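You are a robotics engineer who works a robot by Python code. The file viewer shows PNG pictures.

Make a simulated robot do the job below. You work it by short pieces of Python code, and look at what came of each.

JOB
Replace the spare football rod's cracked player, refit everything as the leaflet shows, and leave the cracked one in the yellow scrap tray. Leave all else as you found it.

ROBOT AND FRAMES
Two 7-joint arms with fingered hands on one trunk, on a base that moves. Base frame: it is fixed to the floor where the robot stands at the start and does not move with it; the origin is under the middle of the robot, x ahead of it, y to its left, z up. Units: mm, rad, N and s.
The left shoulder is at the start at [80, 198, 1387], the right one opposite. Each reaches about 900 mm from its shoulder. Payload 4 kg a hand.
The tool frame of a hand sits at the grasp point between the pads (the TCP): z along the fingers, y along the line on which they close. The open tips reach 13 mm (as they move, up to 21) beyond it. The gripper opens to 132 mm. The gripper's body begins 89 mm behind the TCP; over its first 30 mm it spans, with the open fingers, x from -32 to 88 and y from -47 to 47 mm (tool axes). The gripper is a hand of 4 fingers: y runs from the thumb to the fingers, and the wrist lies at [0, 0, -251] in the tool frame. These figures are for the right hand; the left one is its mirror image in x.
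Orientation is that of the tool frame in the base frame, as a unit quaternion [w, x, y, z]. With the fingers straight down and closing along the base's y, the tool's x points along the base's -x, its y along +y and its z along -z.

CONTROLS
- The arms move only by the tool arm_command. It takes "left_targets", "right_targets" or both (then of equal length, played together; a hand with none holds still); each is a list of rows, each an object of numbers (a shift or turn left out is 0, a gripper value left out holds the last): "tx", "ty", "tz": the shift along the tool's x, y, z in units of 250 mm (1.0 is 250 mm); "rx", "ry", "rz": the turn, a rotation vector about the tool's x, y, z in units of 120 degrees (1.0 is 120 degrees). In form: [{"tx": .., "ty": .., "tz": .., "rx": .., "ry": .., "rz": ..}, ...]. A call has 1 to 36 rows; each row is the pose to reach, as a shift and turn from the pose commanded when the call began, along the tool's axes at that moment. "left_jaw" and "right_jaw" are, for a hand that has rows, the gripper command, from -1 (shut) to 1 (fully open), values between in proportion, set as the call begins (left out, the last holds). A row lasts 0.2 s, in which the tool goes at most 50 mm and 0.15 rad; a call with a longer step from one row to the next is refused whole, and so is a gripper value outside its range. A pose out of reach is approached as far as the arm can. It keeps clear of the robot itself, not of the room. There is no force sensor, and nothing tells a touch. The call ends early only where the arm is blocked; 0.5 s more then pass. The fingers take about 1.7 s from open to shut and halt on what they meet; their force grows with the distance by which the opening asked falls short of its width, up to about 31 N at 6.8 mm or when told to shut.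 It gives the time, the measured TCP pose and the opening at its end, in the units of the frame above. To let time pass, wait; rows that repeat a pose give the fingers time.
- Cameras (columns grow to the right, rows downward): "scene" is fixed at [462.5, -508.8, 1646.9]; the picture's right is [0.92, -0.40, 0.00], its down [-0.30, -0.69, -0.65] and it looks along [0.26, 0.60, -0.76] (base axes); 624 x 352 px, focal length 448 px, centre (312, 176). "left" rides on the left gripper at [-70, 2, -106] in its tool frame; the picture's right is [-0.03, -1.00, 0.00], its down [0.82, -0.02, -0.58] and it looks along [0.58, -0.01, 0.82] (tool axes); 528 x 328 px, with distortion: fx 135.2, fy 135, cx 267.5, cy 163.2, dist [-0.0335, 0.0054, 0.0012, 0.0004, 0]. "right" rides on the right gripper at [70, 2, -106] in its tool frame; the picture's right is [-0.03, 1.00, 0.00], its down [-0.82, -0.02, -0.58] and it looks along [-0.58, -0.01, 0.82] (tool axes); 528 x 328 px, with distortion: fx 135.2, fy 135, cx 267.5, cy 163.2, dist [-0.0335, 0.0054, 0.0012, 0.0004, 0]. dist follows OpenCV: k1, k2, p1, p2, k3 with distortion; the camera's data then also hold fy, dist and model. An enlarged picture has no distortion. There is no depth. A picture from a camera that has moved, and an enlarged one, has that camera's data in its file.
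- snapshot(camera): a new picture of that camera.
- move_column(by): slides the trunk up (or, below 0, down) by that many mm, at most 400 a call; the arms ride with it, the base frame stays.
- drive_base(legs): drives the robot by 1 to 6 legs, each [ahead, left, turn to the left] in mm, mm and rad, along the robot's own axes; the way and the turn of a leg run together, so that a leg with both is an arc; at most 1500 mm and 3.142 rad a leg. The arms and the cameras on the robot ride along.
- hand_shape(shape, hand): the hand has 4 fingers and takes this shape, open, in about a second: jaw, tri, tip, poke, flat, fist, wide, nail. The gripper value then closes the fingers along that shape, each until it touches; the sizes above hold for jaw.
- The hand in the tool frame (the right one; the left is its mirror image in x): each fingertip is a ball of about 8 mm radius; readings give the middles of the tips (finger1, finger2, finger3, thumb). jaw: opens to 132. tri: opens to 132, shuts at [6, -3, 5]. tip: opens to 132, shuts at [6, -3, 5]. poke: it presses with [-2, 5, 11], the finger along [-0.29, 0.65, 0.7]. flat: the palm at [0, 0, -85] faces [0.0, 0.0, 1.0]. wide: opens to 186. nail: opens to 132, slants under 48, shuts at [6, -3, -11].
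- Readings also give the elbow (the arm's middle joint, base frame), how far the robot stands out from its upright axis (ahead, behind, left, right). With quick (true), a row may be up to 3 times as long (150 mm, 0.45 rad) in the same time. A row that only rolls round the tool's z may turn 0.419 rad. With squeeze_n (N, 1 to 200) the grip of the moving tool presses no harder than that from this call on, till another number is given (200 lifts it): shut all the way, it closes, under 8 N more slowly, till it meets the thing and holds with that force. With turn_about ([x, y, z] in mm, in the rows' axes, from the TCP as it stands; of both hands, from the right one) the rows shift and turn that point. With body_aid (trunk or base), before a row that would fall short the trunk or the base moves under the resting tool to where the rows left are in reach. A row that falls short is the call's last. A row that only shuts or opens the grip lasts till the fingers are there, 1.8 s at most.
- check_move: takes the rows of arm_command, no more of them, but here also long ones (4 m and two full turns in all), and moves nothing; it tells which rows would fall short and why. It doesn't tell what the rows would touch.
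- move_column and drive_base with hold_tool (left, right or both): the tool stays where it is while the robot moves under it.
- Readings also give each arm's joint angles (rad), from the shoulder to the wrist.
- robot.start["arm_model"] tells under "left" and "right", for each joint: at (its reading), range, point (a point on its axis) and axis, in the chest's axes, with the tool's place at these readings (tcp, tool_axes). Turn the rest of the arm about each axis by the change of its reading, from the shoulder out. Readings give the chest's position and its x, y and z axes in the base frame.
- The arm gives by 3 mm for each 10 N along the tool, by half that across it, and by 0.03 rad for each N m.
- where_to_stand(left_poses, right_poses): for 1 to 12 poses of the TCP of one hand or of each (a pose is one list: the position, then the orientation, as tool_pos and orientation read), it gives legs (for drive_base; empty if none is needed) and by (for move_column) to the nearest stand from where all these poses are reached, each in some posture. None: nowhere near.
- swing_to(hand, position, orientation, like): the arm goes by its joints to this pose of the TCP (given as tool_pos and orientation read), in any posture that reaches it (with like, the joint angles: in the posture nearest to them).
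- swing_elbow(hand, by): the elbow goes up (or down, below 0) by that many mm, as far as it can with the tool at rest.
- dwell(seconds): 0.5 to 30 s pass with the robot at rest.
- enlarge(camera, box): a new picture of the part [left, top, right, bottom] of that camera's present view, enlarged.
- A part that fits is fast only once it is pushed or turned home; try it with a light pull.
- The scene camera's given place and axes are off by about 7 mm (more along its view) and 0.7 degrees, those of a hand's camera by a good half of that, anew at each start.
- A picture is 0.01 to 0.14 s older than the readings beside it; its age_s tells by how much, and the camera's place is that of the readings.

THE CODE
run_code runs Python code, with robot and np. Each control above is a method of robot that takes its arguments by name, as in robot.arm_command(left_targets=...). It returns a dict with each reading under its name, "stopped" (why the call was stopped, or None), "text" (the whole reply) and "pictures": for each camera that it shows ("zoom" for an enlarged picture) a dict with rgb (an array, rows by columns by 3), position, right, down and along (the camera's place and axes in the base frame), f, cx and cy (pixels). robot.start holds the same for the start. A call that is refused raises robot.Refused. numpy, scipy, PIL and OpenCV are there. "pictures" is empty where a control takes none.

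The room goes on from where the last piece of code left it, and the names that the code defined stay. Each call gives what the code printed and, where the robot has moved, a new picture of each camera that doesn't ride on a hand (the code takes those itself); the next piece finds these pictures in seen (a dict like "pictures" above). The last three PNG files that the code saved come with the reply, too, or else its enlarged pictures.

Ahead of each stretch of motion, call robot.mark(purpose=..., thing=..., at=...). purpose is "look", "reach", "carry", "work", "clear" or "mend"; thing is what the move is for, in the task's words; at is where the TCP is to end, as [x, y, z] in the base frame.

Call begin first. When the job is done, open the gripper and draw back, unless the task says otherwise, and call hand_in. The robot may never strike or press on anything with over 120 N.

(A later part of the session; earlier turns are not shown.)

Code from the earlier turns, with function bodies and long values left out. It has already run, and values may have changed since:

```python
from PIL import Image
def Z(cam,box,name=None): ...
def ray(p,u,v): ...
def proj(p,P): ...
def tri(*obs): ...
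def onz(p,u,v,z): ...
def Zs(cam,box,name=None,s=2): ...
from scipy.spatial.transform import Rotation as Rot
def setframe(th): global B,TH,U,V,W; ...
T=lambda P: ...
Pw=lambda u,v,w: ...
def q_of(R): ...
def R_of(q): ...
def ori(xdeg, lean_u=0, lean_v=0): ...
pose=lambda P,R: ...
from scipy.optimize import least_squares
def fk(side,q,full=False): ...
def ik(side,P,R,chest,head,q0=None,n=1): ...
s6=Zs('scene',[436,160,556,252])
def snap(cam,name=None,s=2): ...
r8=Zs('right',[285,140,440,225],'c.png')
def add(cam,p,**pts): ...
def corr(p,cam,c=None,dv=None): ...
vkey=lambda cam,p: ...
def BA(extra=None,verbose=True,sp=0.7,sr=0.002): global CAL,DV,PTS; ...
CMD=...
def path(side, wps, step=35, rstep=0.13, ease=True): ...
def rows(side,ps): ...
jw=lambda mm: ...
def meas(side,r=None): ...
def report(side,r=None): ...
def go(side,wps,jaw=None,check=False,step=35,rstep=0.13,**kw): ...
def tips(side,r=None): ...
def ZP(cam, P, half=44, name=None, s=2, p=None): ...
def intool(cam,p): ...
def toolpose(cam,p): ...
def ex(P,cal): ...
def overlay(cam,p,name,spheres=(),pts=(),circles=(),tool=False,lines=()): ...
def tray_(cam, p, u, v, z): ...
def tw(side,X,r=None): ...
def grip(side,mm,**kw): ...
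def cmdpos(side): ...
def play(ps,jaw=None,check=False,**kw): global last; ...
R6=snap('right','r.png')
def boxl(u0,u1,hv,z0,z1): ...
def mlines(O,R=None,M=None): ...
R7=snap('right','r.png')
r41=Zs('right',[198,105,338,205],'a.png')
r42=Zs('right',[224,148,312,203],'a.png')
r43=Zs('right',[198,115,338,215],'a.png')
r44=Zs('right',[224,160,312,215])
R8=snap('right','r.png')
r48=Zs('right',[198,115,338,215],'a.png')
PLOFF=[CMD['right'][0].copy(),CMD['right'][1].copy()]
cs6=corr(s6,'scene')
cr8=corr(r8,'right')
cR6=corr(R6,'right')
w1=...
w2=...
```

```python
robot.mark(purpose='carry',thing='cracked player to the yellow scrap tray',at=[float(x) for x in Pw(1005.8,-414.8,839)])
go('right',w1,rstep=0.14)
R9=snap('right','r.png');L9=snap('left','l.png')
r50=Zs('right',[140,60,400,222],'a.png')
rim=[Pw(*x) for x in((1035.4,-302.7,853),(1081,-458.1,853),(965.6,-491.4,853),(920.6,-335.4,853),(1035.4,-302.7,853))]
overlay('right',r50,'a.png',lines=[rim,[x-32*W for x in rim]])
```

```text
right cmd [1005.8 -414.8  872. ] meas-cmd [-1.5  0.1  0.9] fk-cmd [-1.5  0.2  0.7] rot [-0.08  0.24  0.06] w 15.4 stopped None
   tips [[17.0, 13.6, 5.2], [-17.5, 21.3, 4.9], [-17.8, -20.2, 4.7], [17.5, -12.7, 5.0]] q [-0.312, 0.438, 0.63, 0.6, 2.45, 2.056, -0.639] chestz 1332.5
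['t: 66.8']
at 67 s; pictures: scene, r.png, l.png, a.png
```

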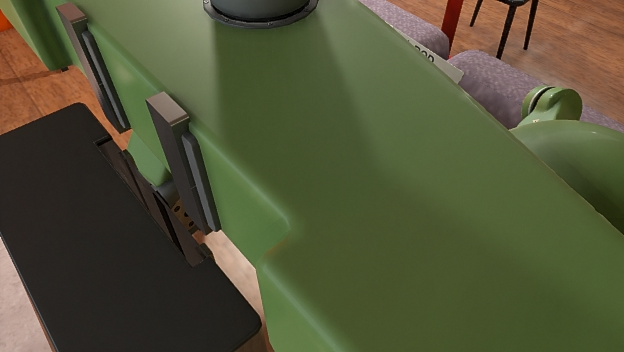

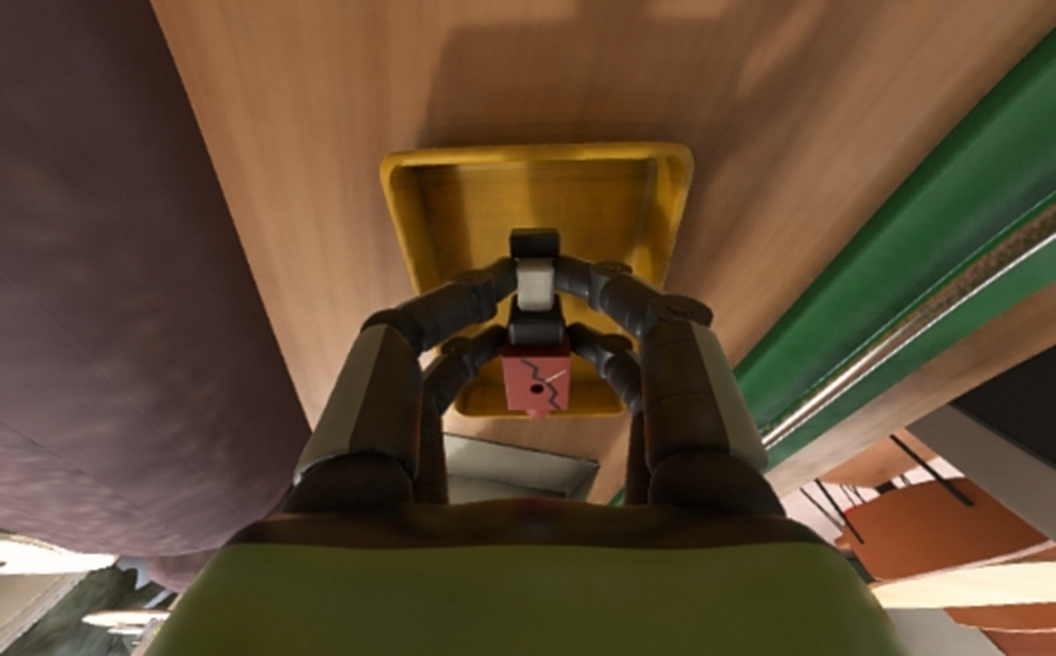

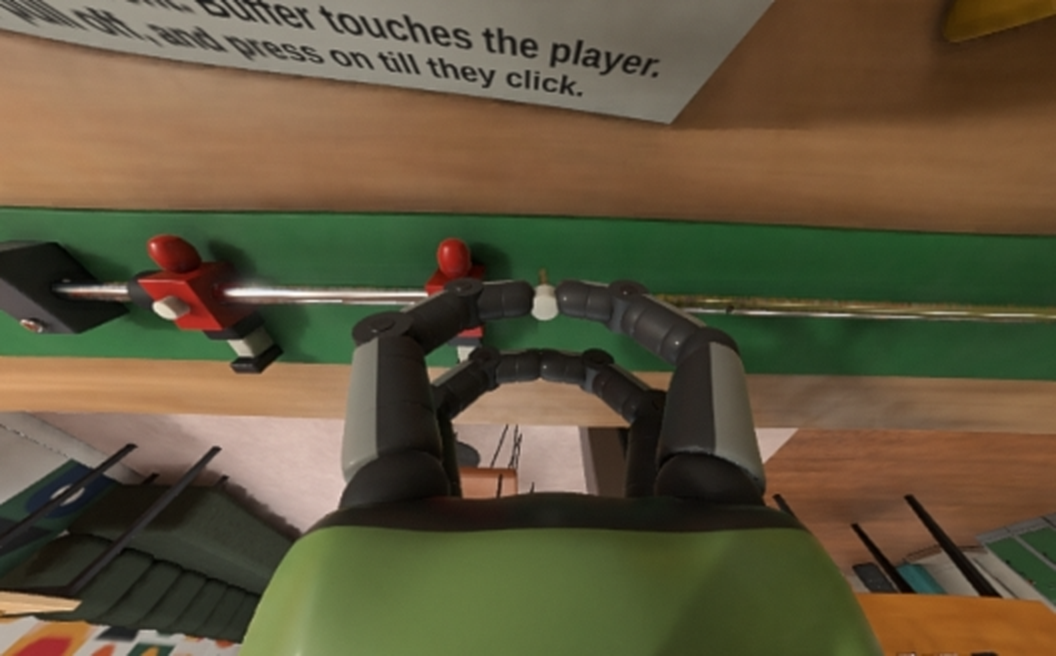

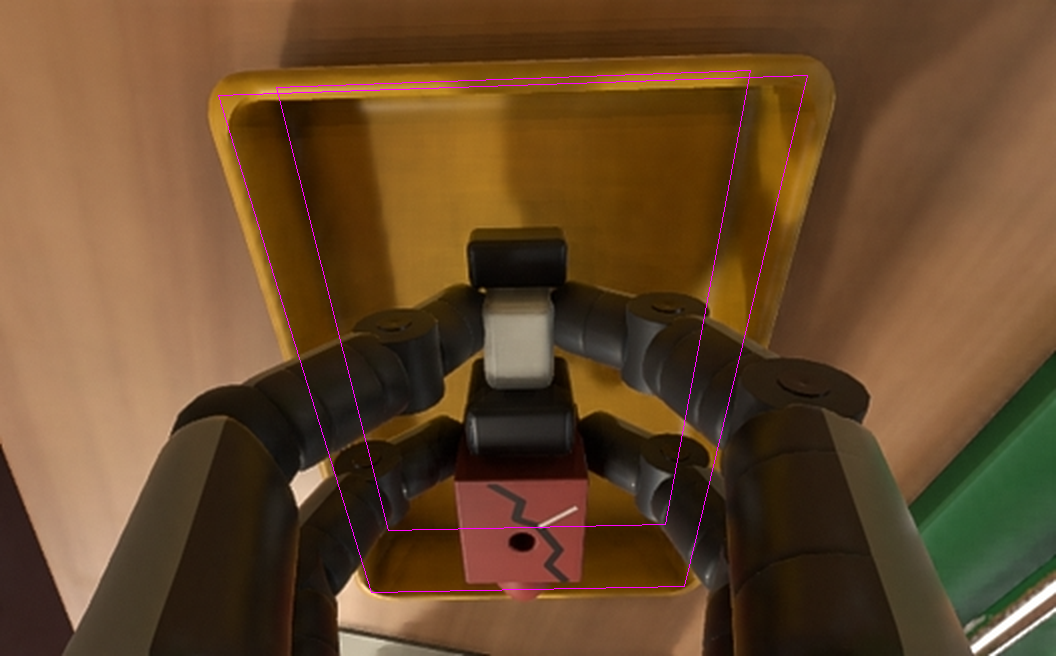

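```python
go('right',[(Pw(1005.8,-414.8,848),None,12),(Pw(1005.8,-414.8,839.5),None,4.3)])
r51=Zs('right',[198,115,338,215],'a.png')
```

```text
right cmd [1005.8 -414.8  839.5] meas-cmd [ 0.4 -0.6  2.1] fk-cmd [-1.8  0.5  3.1] rot [ 0.16 -0.    0.06] w 15.4 stopped None
   tips [[17.0, 13.6, 5.2], [-17.5, 21.3, 4.9], [-17.8, -20.2, 4.7], [17.5, -12.7, 5.0]] q [-0.312, 0.473, 0.531, 0.592, 2.512, 1.943, -0.579] chestz 1331.8
['t: 68.0']
at 68 s; pictures: scene, a.png
```

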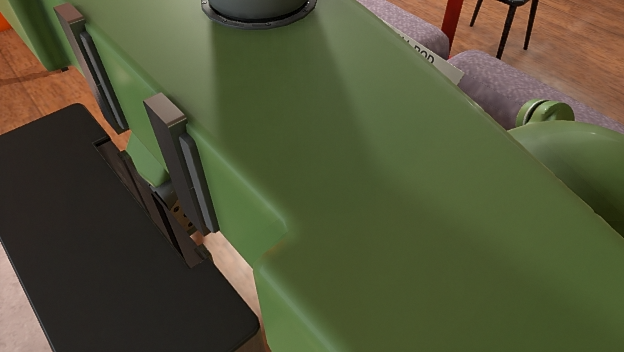

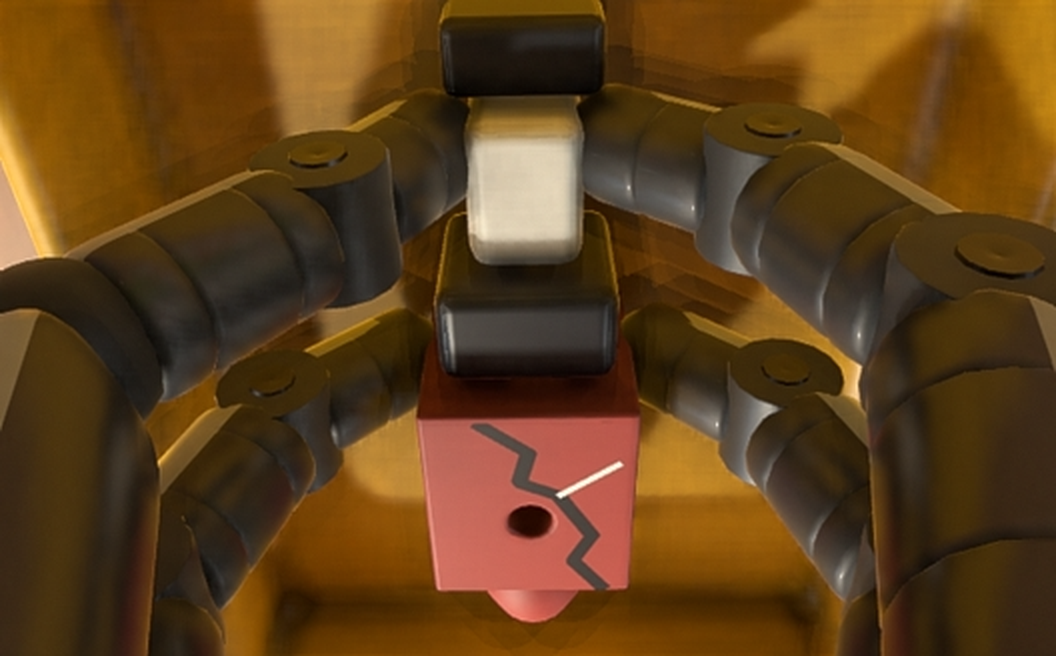

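```python
robot.mark(purpose='clear',thing='cracked player',at=[float(x) for x in Pw(1005.8,-414.8,885)])
grip('right',46)
r52=Zs('right',[198,115,338,215],'b.png')
robot.mark(purpose='reach',thing='spare player',at=[float(x) for x in Pw(1032.6,-682.4,842)])
go('right',[(Pw(1005.8,-414.8,858),None,18.5),(Pw(1006,-418,886),None,30),(Pw(1030,-660,888),ori(353),40),(Pw(1032.6,-682.4,876),ori(358),26)],rstep=0.14)
r53=Zs('right',[198,105,338,205],'a.png');R10=snap('right','r.png')
```

```text
right cmd [1005.8 -414.8  839.5] meas-cmd [-0.4 -0.2 -0.4] fk-cmd [-1.6  0.8  1.4] rot [0.08 0.08 0.06] w 47.5 stopped None
   tips [[18.1, 30.8, 5.0], [-18.5, 33.8, 4.4], [-17.6, -30.4, 5.0], [17.3, -31.1, 5.0]] q [-0.312, 0.469, 0.529, 0.593, 2.512, 1.939, -0.578] chestz 1333.3
['t: 70.3']
right cmd [1032.6 -682.4  876. ] meas-cmd [ 2.3 -2.6 -1.9] fk-cmd [ 0.8 -2.4 -2.5] rot [0.26 0.19 0.03] w 46.1 stopped None
   tips [[18.1, 30.8, 5.0], [-18.1, 30.7, 4.6], [-17.6, -30.4, 5.0], [17.3, -31.1, 5.0]] q [0.188, 0.456, 0.773, 0.349, 2.524, 1.922, -2.327] chestz 1332.9
['t: 73.2']
at 73 s; pictures: scene, b.png, a.png, r.png
```

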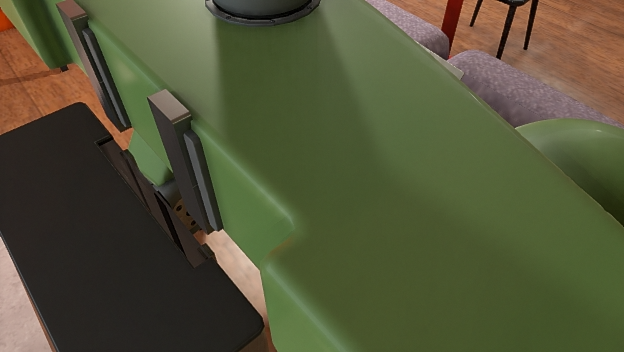

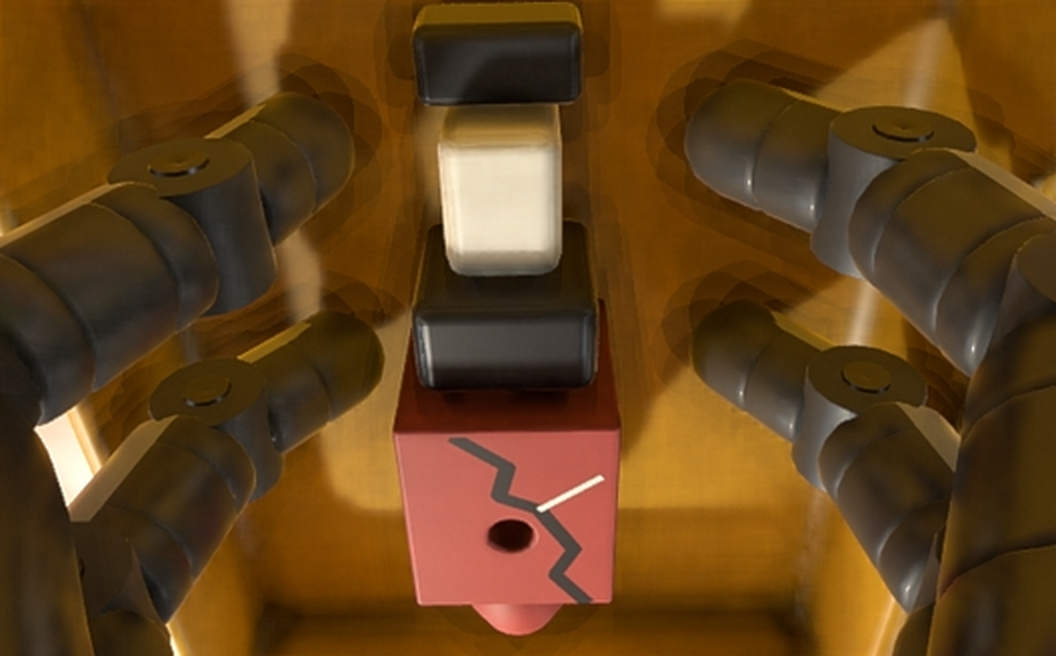

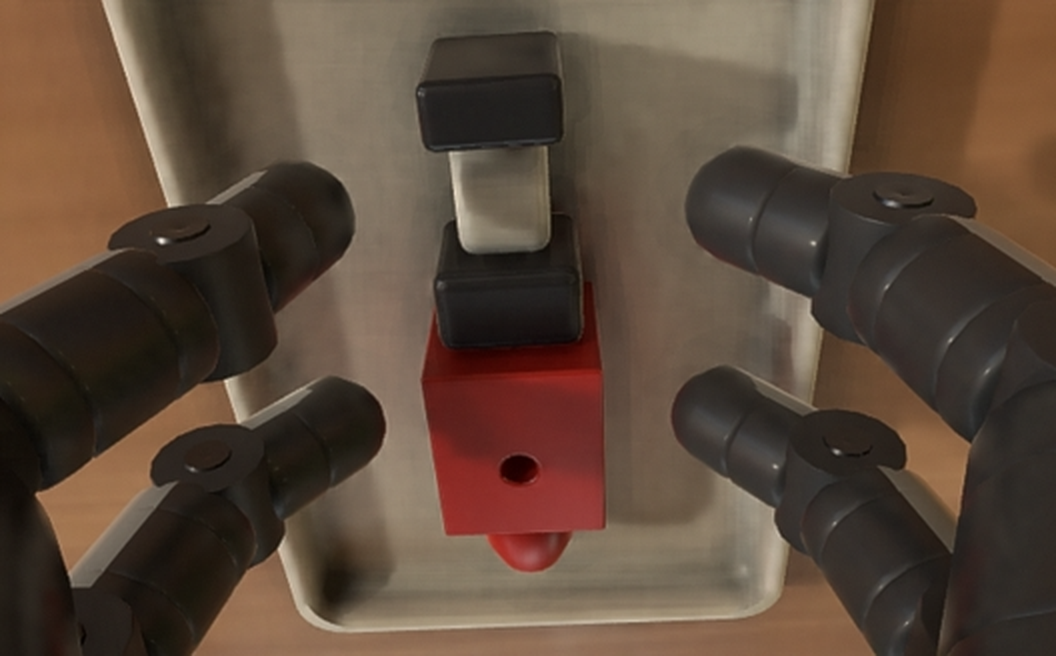

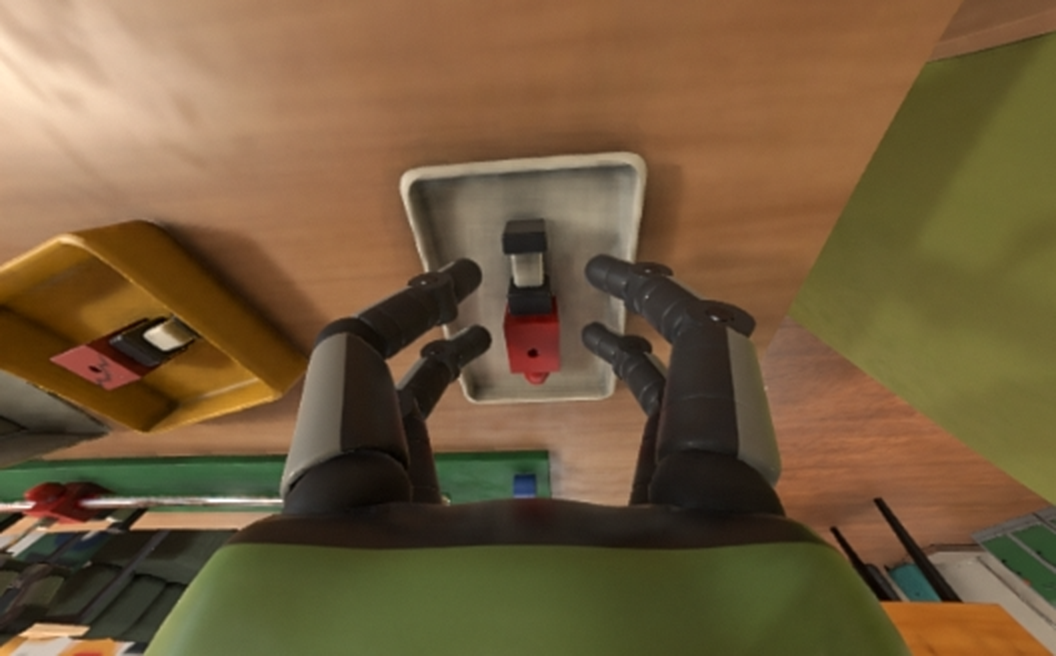

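```python
r54=Zs('right',[224,140,312,195],'a.png')
TOP={'C':(22.0,-15.65),'D':(22.0,15.65),'A':(-16.2,-15.65),'B':(-16.2,15.65),'H':(0,0)}
def fitpl(p,obs,z0=0,cam='right'):
    q=corr(intool(cam,p),cam)
    def f(x):
        c,s=np.cos(x[3]),np.sin(x[3])
        return np.concatenate([proj(q,[x[0]+c*TOP[k][0]-s*TOP[k][1],x[1]+s*TOP[k][0]+c*TOP[k][1],x[2]])-uv for k,uv in obs.items()])
    r=least_squares(f,[-35,0,z0,0]);return r.x[:3].round(1),round(np.degrees(r.x[3]),2),r.fun.round(1)
print('cracked pre',fitpl(r41,dict(C=(430,358),D=(616,354),A=(447,520),B=(608,517),H=(525,455))))
print('cracked pre',fitpl(r42,dict(C=(345,136),D=(687,129),A=(378,437),B=(677,431),H=(523,313))))
print('cracked at',fitpl(r43,dict(C=(422,411),D=(642,407),A=(442,586),B=(633,583),H=(535,515))))
print('cracked held',fitpl(r48,dict(C=(421,414),D=(641,413),A=(439,586),B=(630,585),H=(533,519))))
print('spare',fitpl(r53,dict(C=(421,380),D=(603,374),A=(445,534),B=(605,529),H=(519,469))))
print(T(toolpose('right',r53)[0]))
```

```text
cracked pre (array([-35.3,  -0.8,  17.1]), np.float64(0.21), array([ 0.6, -1. , -1.2, -0.3,  0.3,  0.4, -0.2,  1. ,  0.5,  0.1]))
cracked pre (array([-34.6,  -0.7,  15.9]), np.float64(-0.14), array([ 0.7, -0.9, -0.4, -1.7,  1.1, -0.1, -1.2,  0.1, -0.3,  2.8]))
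cracked at (array([-35.1,   0.8, -13.9]), np.float64(-0.07), array([-1.2,  0.2,  1.3, -0.1,  1. , -0.9, -1.2, -0.9,  0.1,  1.5]))
cracked held (array([-36.1,   0.4, -13.6]), np.float64(0.58), array([-0.2,  0.2,  0.8, -1.2,  1.3,  0.7, -2. ,  0.1, -0.1,  0.4]))
spare (array([-40.2,  -2.1,  18.4]), np.float64(-1.59), array([ 1.8, -1. , -1.1, -2.8,  1.1,  1.6, -2.3,  0.7,  0.4,  2. ]))
[1035.6 -682.9  875.1]
at 73 s; pictures: a.png
```

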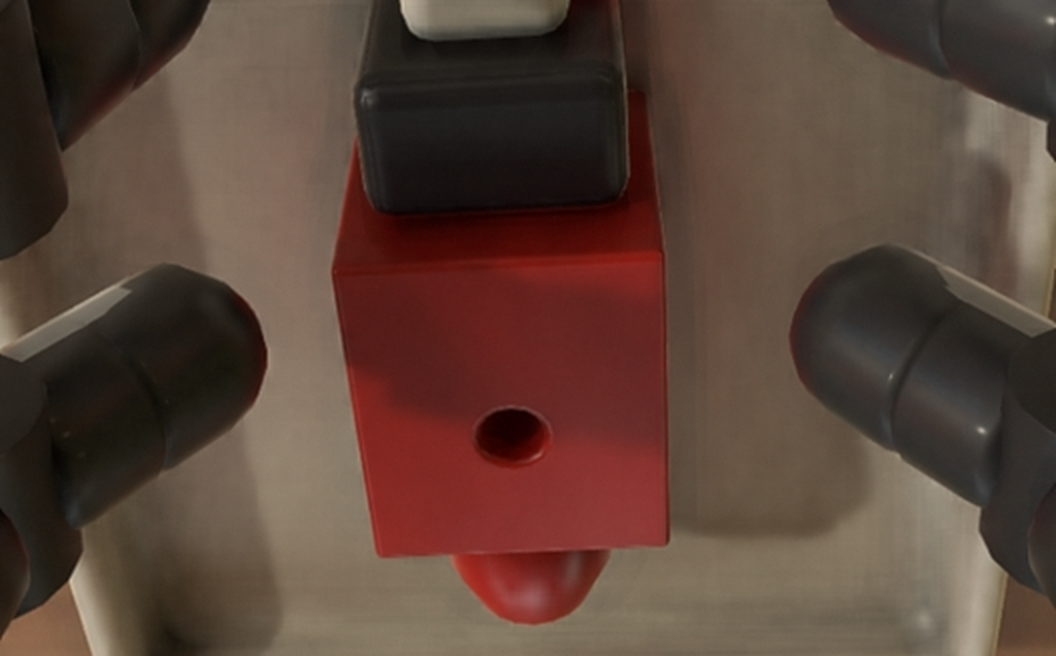

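```python
print(fitpl(r54,dict(C=(333,271),D=(664,254),A=(378,557),B=(669,545),H=(512,436))))
def rel(side,t,rv=(0,0,0)):
    P,R=CMD[side];return P+R@np.array(t,float),R@Rot.from_rotvec(np.radians(rv)).as_matrix()
P,R=rel('right',[-4.2,-3.0,31.5],[0,0,-1.8])
go('right',[(P+16*W,R,16),(P,R,8)])
r55=Zs('right',[198,115,338,215],'a.png');r56=Zs('right',[224,160,312,215],'b.png')
```

```text
(array([-39.7,  -2. ,  17.9]), np.float64(-2.04), array([ 0.3, -1.4, -0.7, -0.9,  1. ,  0.6, -1.5,  0.1,  0.9,  1.8]))
right cmd [1028.5 -679.3  844.5] meas-cmd [ 0.1 -0.   2.1] fk-cmd [-0.5 -1.5  1.2] rot [0.   0.   0.19] w 46.1 stopped None
   tips [[18.1, 30.8, 5.0], [-18.1, 30.7, 4.6], [-17.6, -30.4, 5.0], [17.3, -31.1, 5.0]] q [0.183, 0.443, 0.714, 0.365, 2.56, 1.845, -2.314] chestz 1335.0
['t: 75.3']
at 75 s; pictures: scene, a.png, b.png
```

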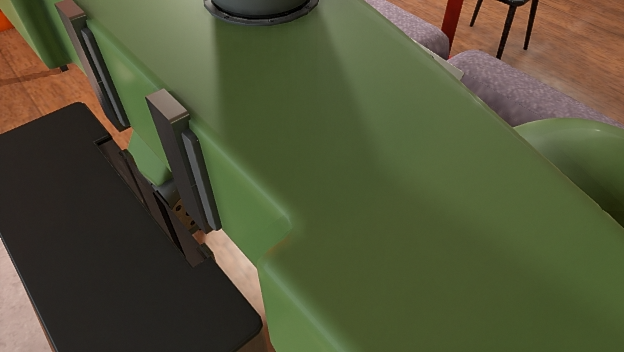

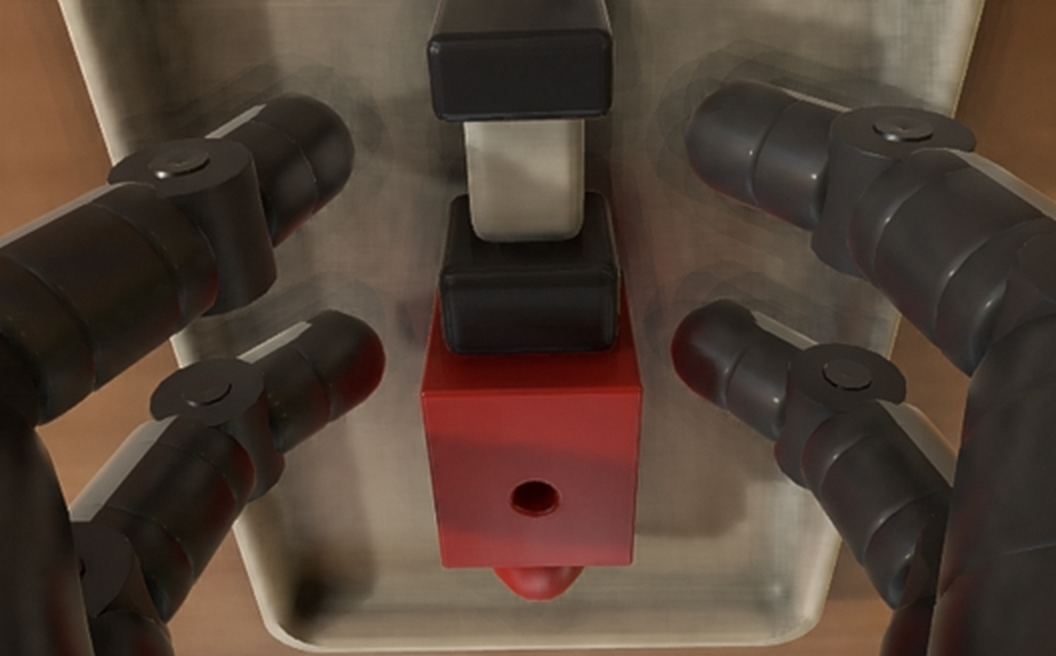

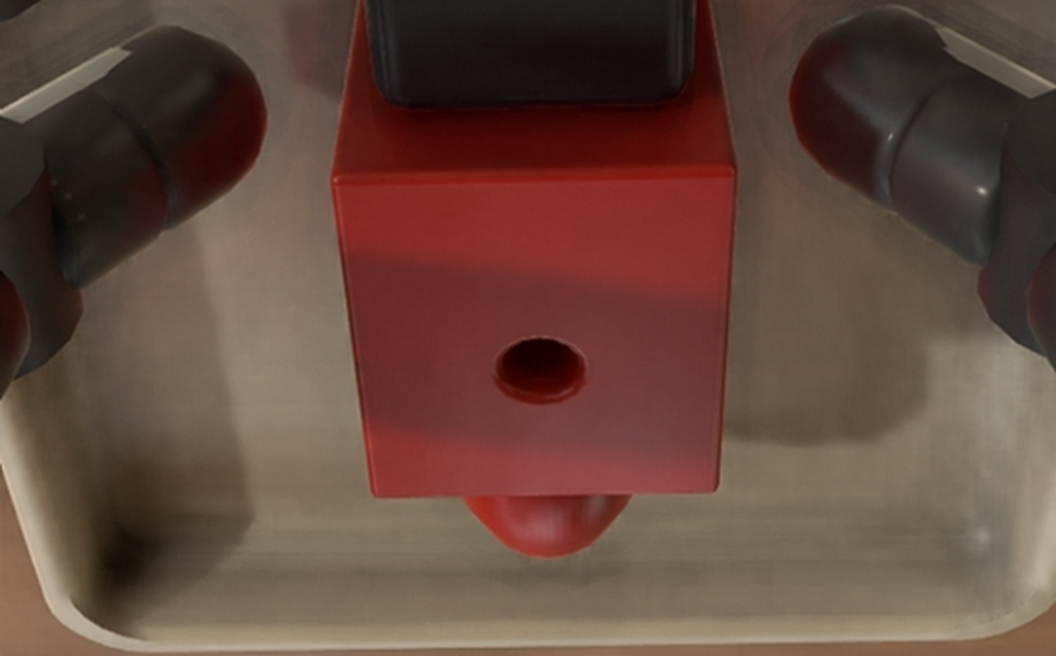

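```python
print(fitpl(r56,dict(C=(332,181),D=(737,175),A=(372,497),B=(719,491),H=(541,370))))
print(fitpl(r55,dict(C=(421,391),D=(642,388),A=(443,568),B=(633,565),H=(535,498))))
Image.fromarray(r44['rgb']).save('a.png')
```

```text
(array([-34.2,   0.9, -11.3]), np.float64(-0.15), array([ 2. , -1.5, -1.2, -3.9,  2.3,  1.8, -3. ,  1.9, -0.2,  2.4]))
(array([-33. ,   0.8, -12.1]), np.float64(-0.18), array([-0.2,  0.7,  0.7, -1. ,  0.4,  0.1, -1.2, -0.2,  0.1,  0.4]))
at 75 s; pictures: a.png
```

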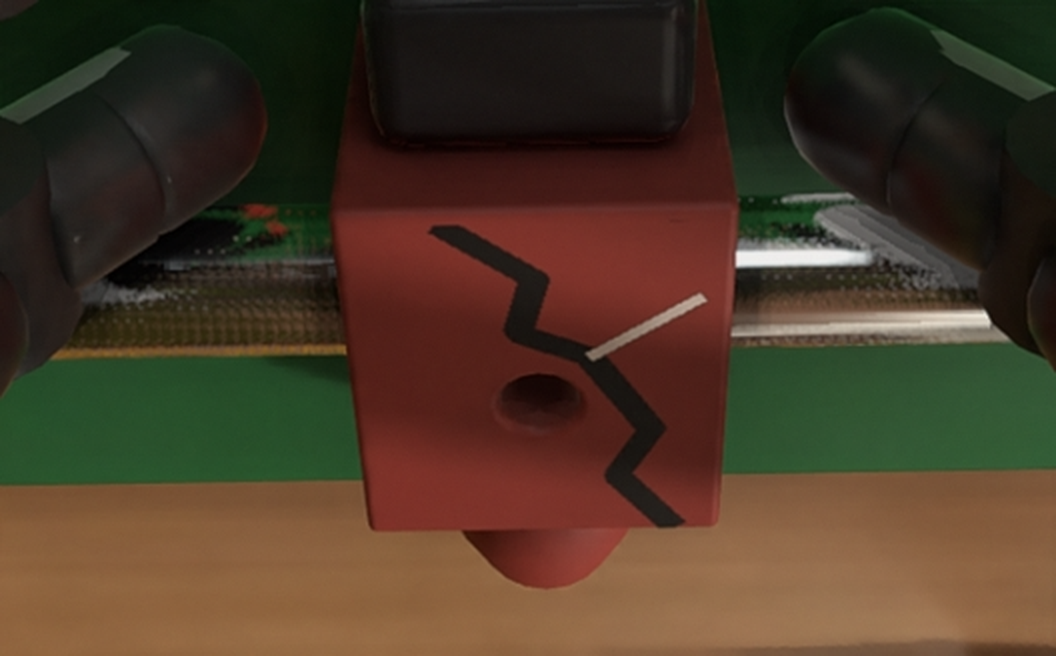

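```python
go('right',[rel('right',[2.2,0.3,1.9])])
r57=Zs('right',[224,160,312,215],'b.png')
grip('right',6,squeeze_n=20)
r58=Zs('right',[198,115,338,215],'a.png')
```

```text
right cmd [1030.7 -679.6  842.6] meas-cmd [-0.7 -1.1 -0.3] fk-cmd [-0.6 -1.4  1.2] rot [0.02 0.11 0.19] w 46.1 stopped None
   tips [[18.1, 30.8, 5.0], [-18.1, 30.7, 4.6], [-17.6, -30.4, 5.0], [17.3, -31.1, 5.0]] q [0.182, 0.459, 0.695, 0.36, 2.564, 1.834, -2.307] chestz 1335.0
['t: 76.0']
right cmd [1030.7 -679.6  842.6] meas-cmd [-0.7 -1.3 -0.3] fk-cmd [ 0.  -1.   2.1] rot [0.02 0.11 0.19] w 23.2 stopped None
   tips [[18.5, 12.5, 1.9], [-17.6, 19.8, 4.6], [-17.8, -21.4, 5.4], [17.5, -13.9, 2.5]] q [0.182, 0.459, 0.696, 0.361, 2.566, 1.834, -2.307] chestz 1335.0
['t: 77.3']
at 77 s; pictures: scene, b.png, a.png
```

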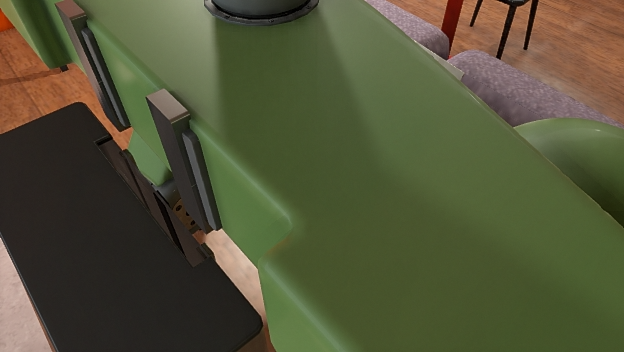

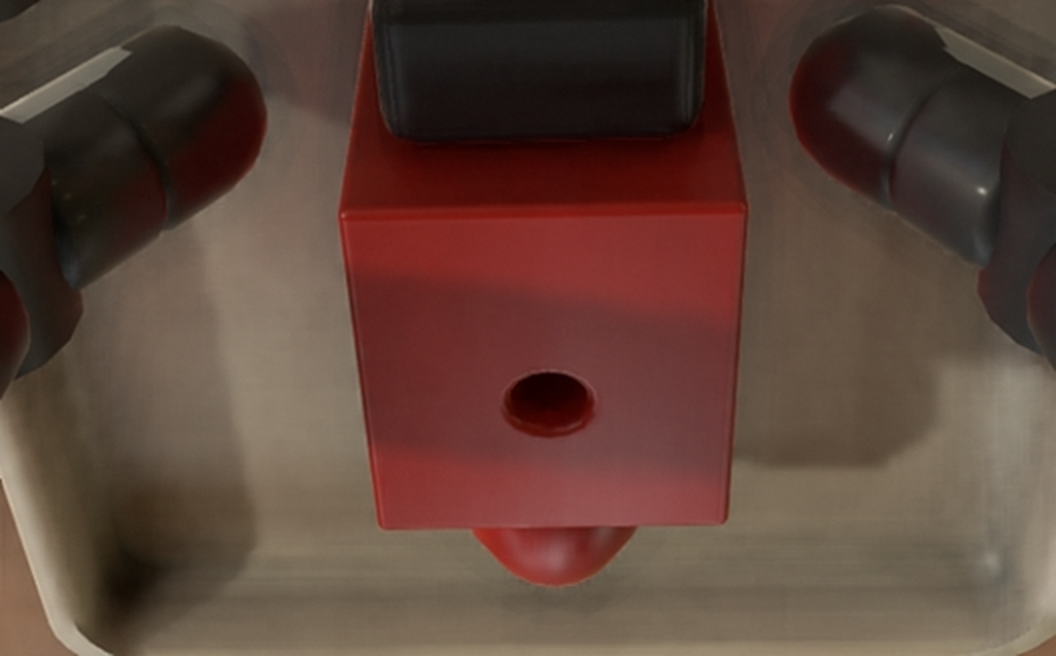

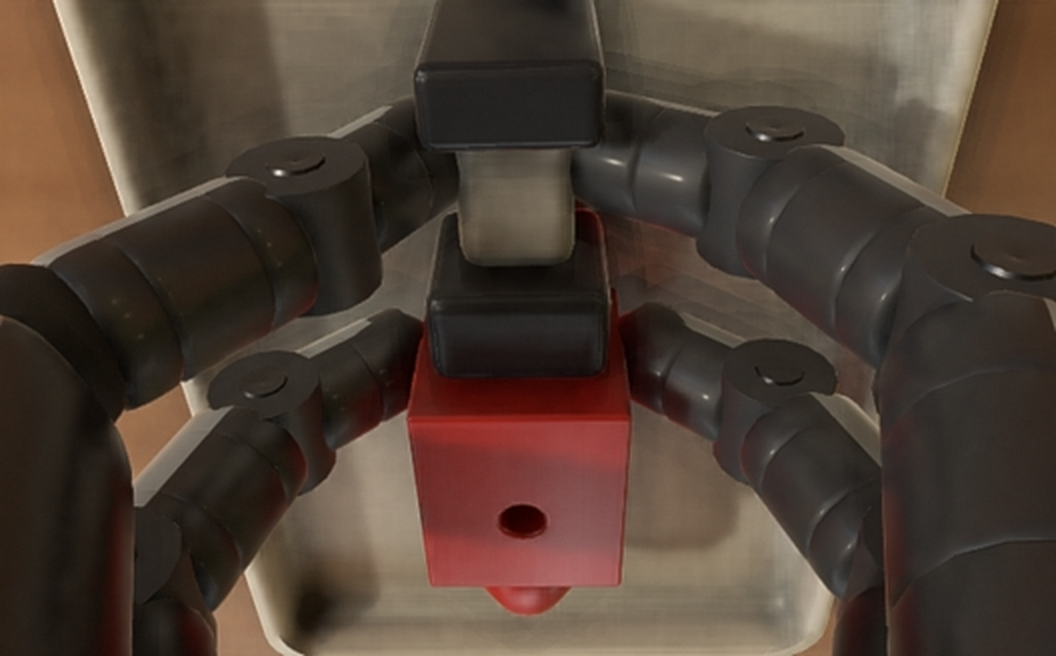

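```python
robot.mark(purpose='carry',thing='spare player to the end of the rod',at=[float(x) for x in PLOFF[0]])
P0=CMD['right'][0]
w=[(P0+12*W,None,6),(P0+42*W-4*U,None,30),(Pw(880,-650,905),ori(270),40),(Pw(742,-600,890),ori(183),40),(Pw(739.7,-598,862),ori(180),14)]
print(len(path('right',w,rstep=0.145)))
go('right',w,rstep=0.145)
r59=Zs('right',[198,115,338,215],'a.png');r60=Zs('right',[224,160,312,215],'b.png');r61=Zs('right',[224,105,312,175],'c.png')
```

```text
29
right cmd [ 739.7 -598.   862. ] meas-cmd [-1.8  0.1  2.2] fk-cmd [-2.7 -0.2  1.9] rot [ 0.02  0.11 -0.12] w 22.7 stopped None
   tips [[18.0, 13.0, 3.1], [-17.6, 19.8, 4.6], [-18.0, -20.8, 5.4], [17.5, -13.9, 2.5]] q [0.042, -0.681, 0.799, 1.812, 2.15, 2.51, 0.56] chestz 1334.6
['t: 83.6']
at 84 s; pictures: scene, a.png, b.png, c.png
```

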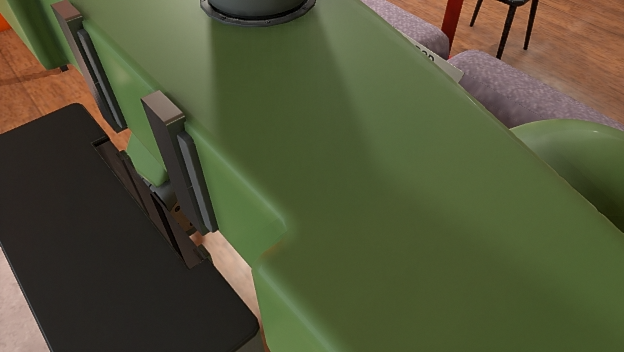

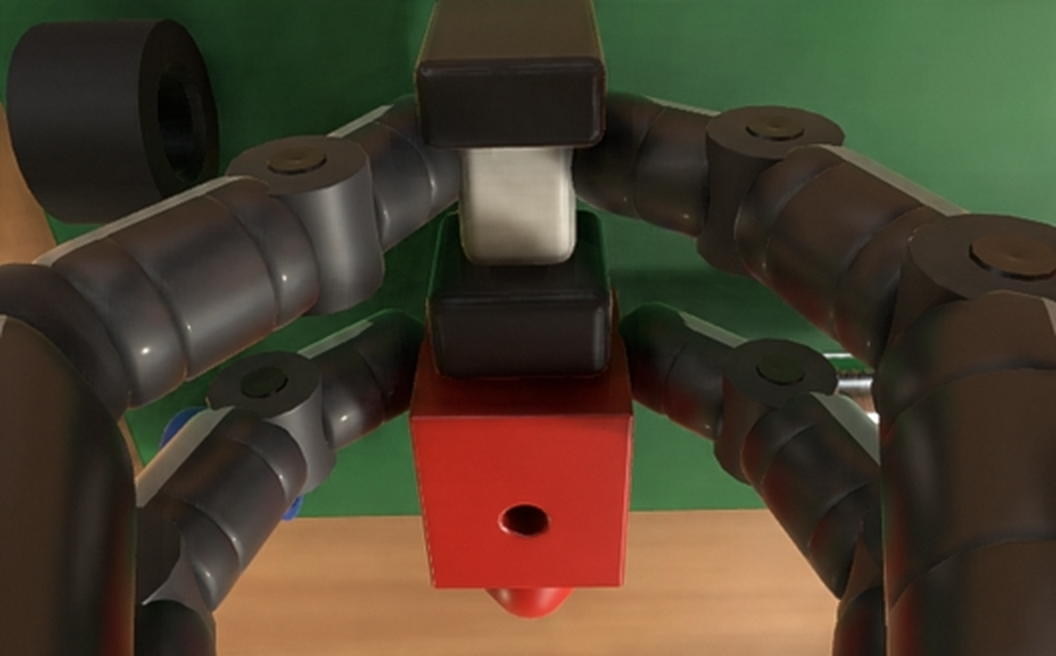

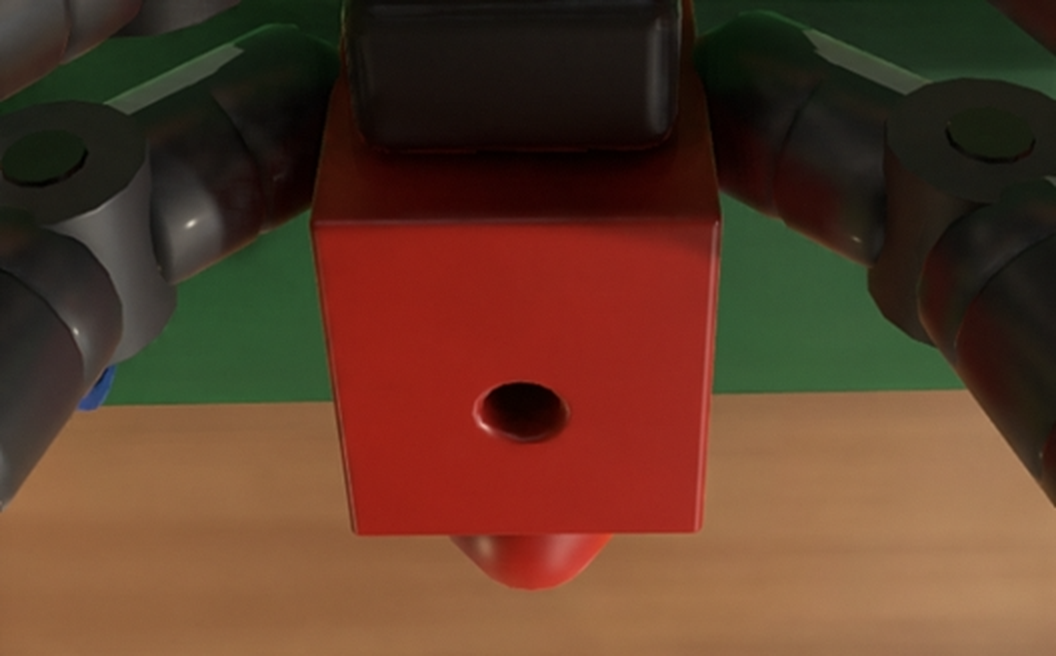

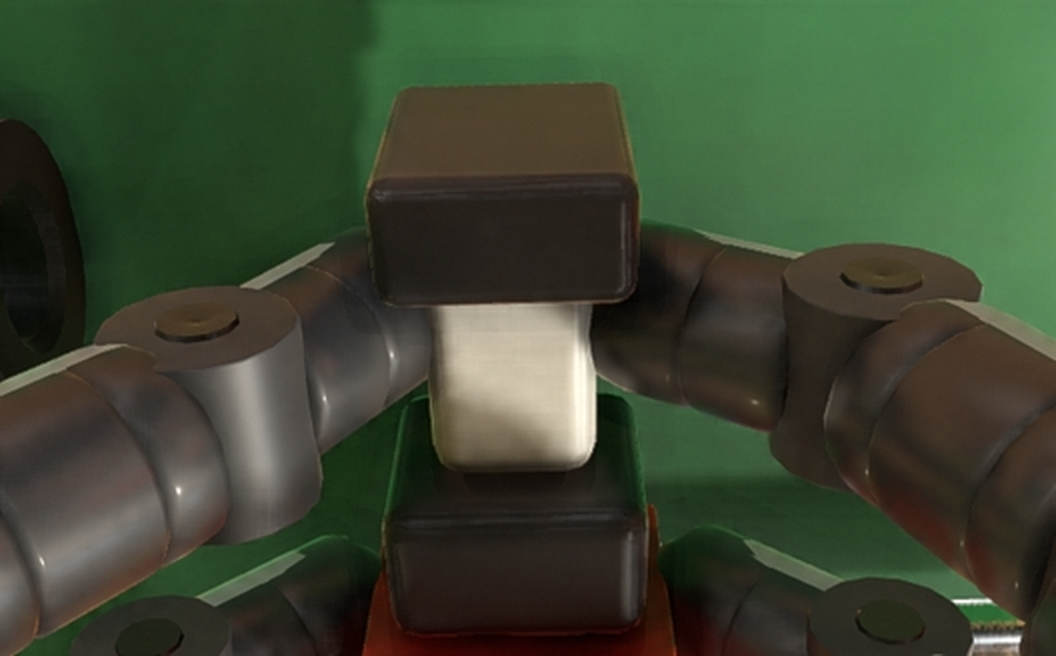

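```python
from scipy.ndimage import map_coordinates,gaussian_filter
def matfit(p,cam='right',span=130,show=None):
    # camera offset (u,z,yaw) relative to the mat's two long edges
    q=corr(p,cam);img=p['rgb'].astype(float);g=(img[...,1]-img[...,0])/(img[...,1]+img[...,0]+10)
    Pc=T(q['position']);obs=[]
    for k,(ue,sg) in enumerate(((691.8,1),(824.8,-1))):
        for v in np.arange(Pc[1]-span,Pc[1]+span,3.):
            if v<-675: continue
            us=ue+np.linspace(-7,7,57);X=np.array([proj(q,Pw(u,v,831.5)) for u in us])
            if X.min()<2 or X[:,0].max()>img.shape[1]-3 or X[:,1].max()>img.shape[0]-3: continue
            s=map_coordinates(g,[X[:,1],X[:,0]],order=1)[::sg]
            a,b=s[:8].mean(),s[-8:].mean()
            if a<-0.1 and b>0.18 and s[:8].std()<.04 and s[-8:].std()<.05:
                i=np.argmax(s>(a+b)/2);t=i-1+((a+b)/2-s[i-1])/(s[i]-s[i-1]);Xs=X[::sg];uv=Xs[i-1]+(t-i+1)*(Xs[i]-Xs[i-1]);obs.append((ue,uv))
    rays=[(ue,B.T@ray(q,*uv)[1]) for ue,uv in obs]
    def f(x):
        return np.array([ (lambda h:h[0]+x[2]*1e-3*(h[1]-Pc[1]))(np.array([x[0],Pc[1],x[1]])+d*(831.5-x[1])/d[2])-ue for ue,d in rays])
    r=least_squares(f,[Pc[0],Pc[2],0],loss='soft_l1',f_scale=0.3)
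    Pt=T(toolpose(cam,p)[0]);n=[sum(1 for ue,_ in rays if ue<700),sum(1 for ue,_ in rays if ue>700)]
    return 'tool u,z',(Pt[[0,2]]+r.x[:2]-Pc[[0,2]]).round(2),'yaw mrad',round(r.x[2],1),'n',n,'rms',r.fun.std().round(2),'read',Pt
print('on rod ref',matfit(R8))
R11=snap('right','r.png');print('now',matfit(R11))
print('R7',matfit(R7))
```

```text
on rod ref ('tool u,z', array([742.41, 850.25]), 'yaw mrad', np.float64(3.4), 'n', [87, 19], 'rms', np.float64(0.15), 'read', array([ 741.6, -345.1,  851.8]))
now ('tool u,z', array([741.69, 863.87]), 'yaw mrad', np.float64(2.2), 'n', [58, 14], 'rms', np.float64(0.15), 'read', array([ 739.7, -597.2,  864.7]))
R7 ('tool u,z', array([739.82, 891.68]), 'yaw mrad', np.float64(3.0), 'n', [87, 30], 'rms', np.float64(0.21), 'read', array([ 738.4, -451. ,  893.7]))
at 84 s; pictures: r.png
```

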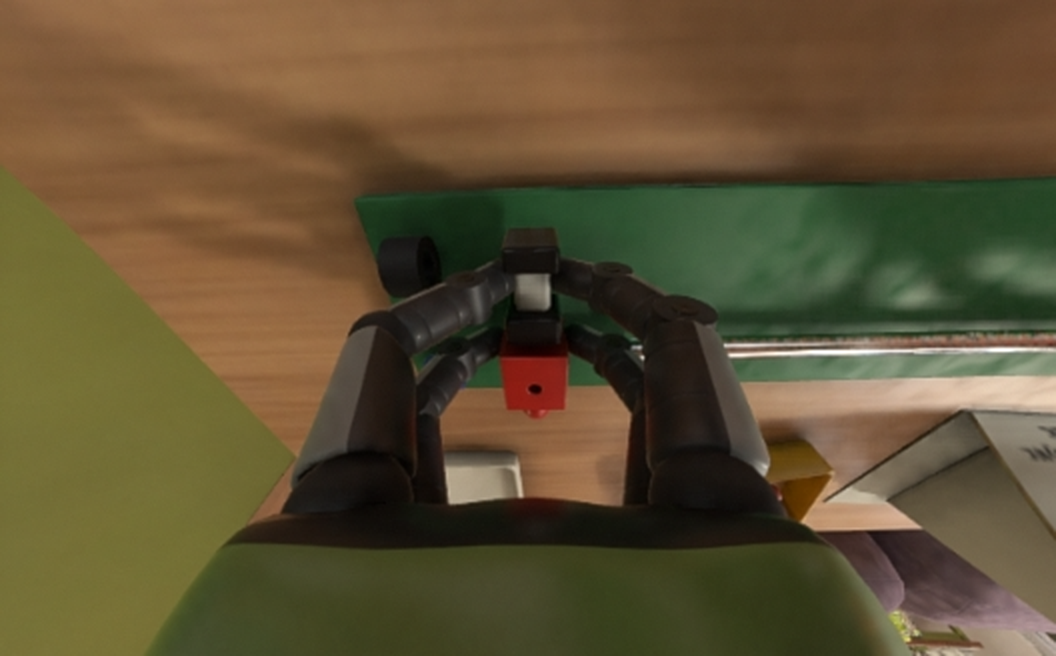

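```python
go('right',[(Pw(740.2,-594,853),None,10),(Pw(740.2,-592,848.7),None,5)])
R12=snap('right');print(matfit(R12))
r62=Zs('right',[198,115,338,215],'a.png');r63=Zs('right',[255,160,343,215],'b.png')
```

```text
right cmd [ 740.2 -592.   848.7] meas-cmd [-1.5  0.2  1.2] fk-cmd [-2.  -0.3  1.3] rot [ 0.    0.   -0.12] w 22.7 stopped None
   tips [[18.0, 13.0, 3.1], [-17.6, 19.8, 4.6], [-18.0, -20.8, 5.4], [17.5, -13.9, 2.5]] q [0.016, -0.649, 0.731, 1.819, 2.197, 2.445, 0.632] chestz 1334.6
['t: 84.5']
('tool u,z', array([742.04, 848.93]), 'yaw mrad', np.float64(4.1), 'n', [58, 19], 'rms', np.float64(0.14), 'read', array([ 738.9, -592.7,  850.2]))
at 84 s; pictures: scene, a.png, b.png
```

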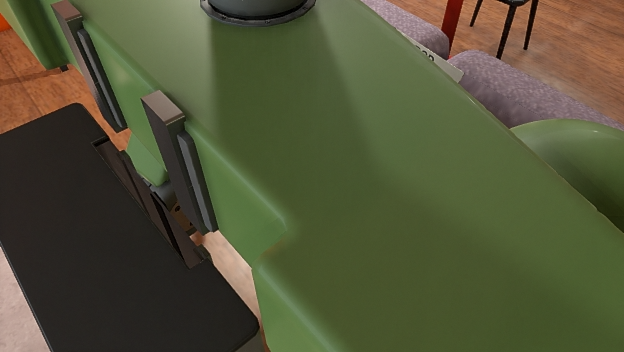

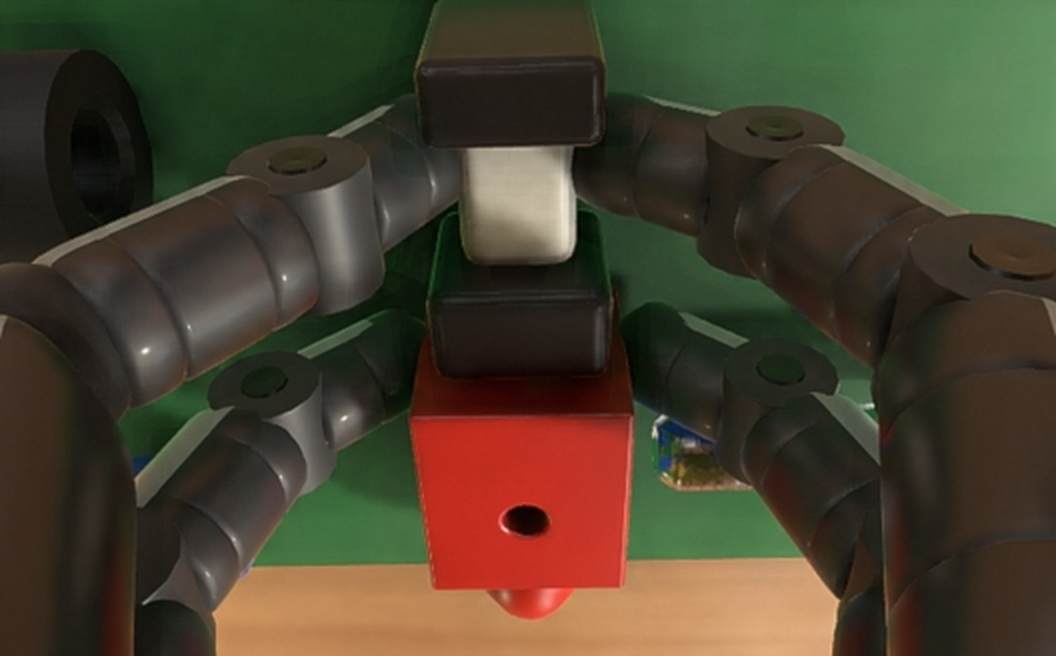

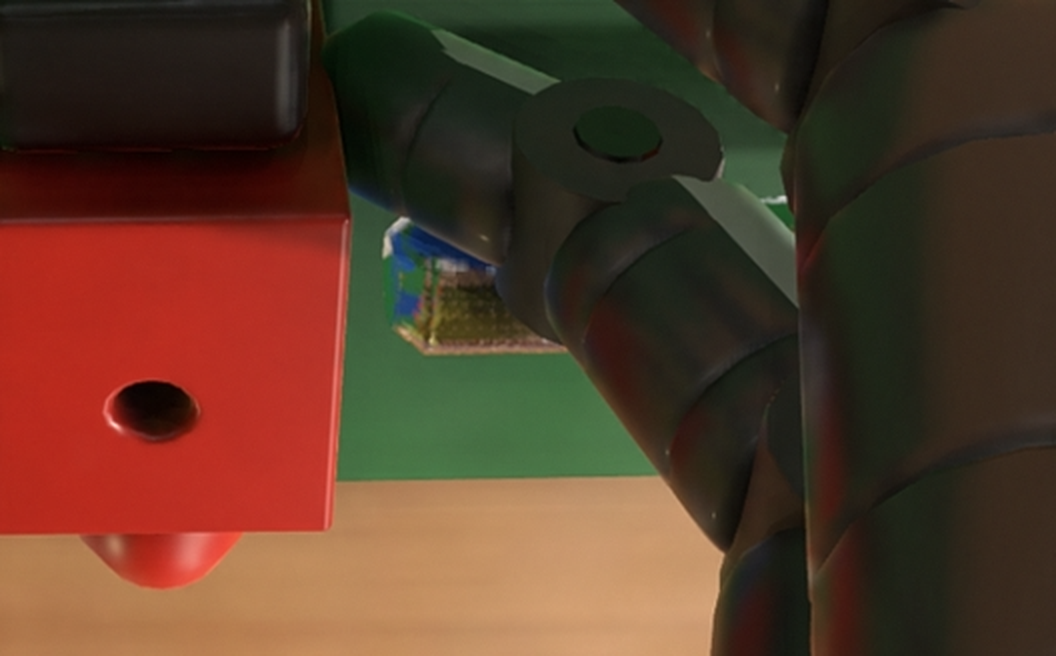

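```python
robot.mark(purpose='work',thing='new player: slide it onto the rod to the pin hole',at=[float(x) for x in Pw(740,-270,849.5)])
go('right',[(Pw(740.4,-588,849.6),None,4),(Pw(740.4,-572,849.6),None,4),(Pw(740.4,-545,849.6),None,9)])
R13=snap('right');print(matfit(R13))
r64=Zs('right',[198,115,338,215],'a.png')
```

```text
right cmd [ 740.4 -545.   849.6] meas-cmd [-0.5  0.   1.7] fk-cmd [-1.9  0.8  1.5] rot [-0.1   0.13 -0.12] w 22.7 stopped None
   tips [[18.0, 13.0, 3.1], [-17.6, 19.8, 4.6], [-18.0, -20.8, 5.4], [18.3, -13.3, 2.8]] q [-0.173, -0.614, 0.705, 1.824, 2.175, 2.477, 0.799] chestz 1334.6
['t: 86.8']
('tool u,z', array([742.48, 850.24]), 'yaw mrad', np.float64(2.2), 'n', [87, 19], 'rms', np.float64(0.16), 'read', array([ 740.5, -544.2,  852.1]))
at 87 s; pictures: scene, a.png
```

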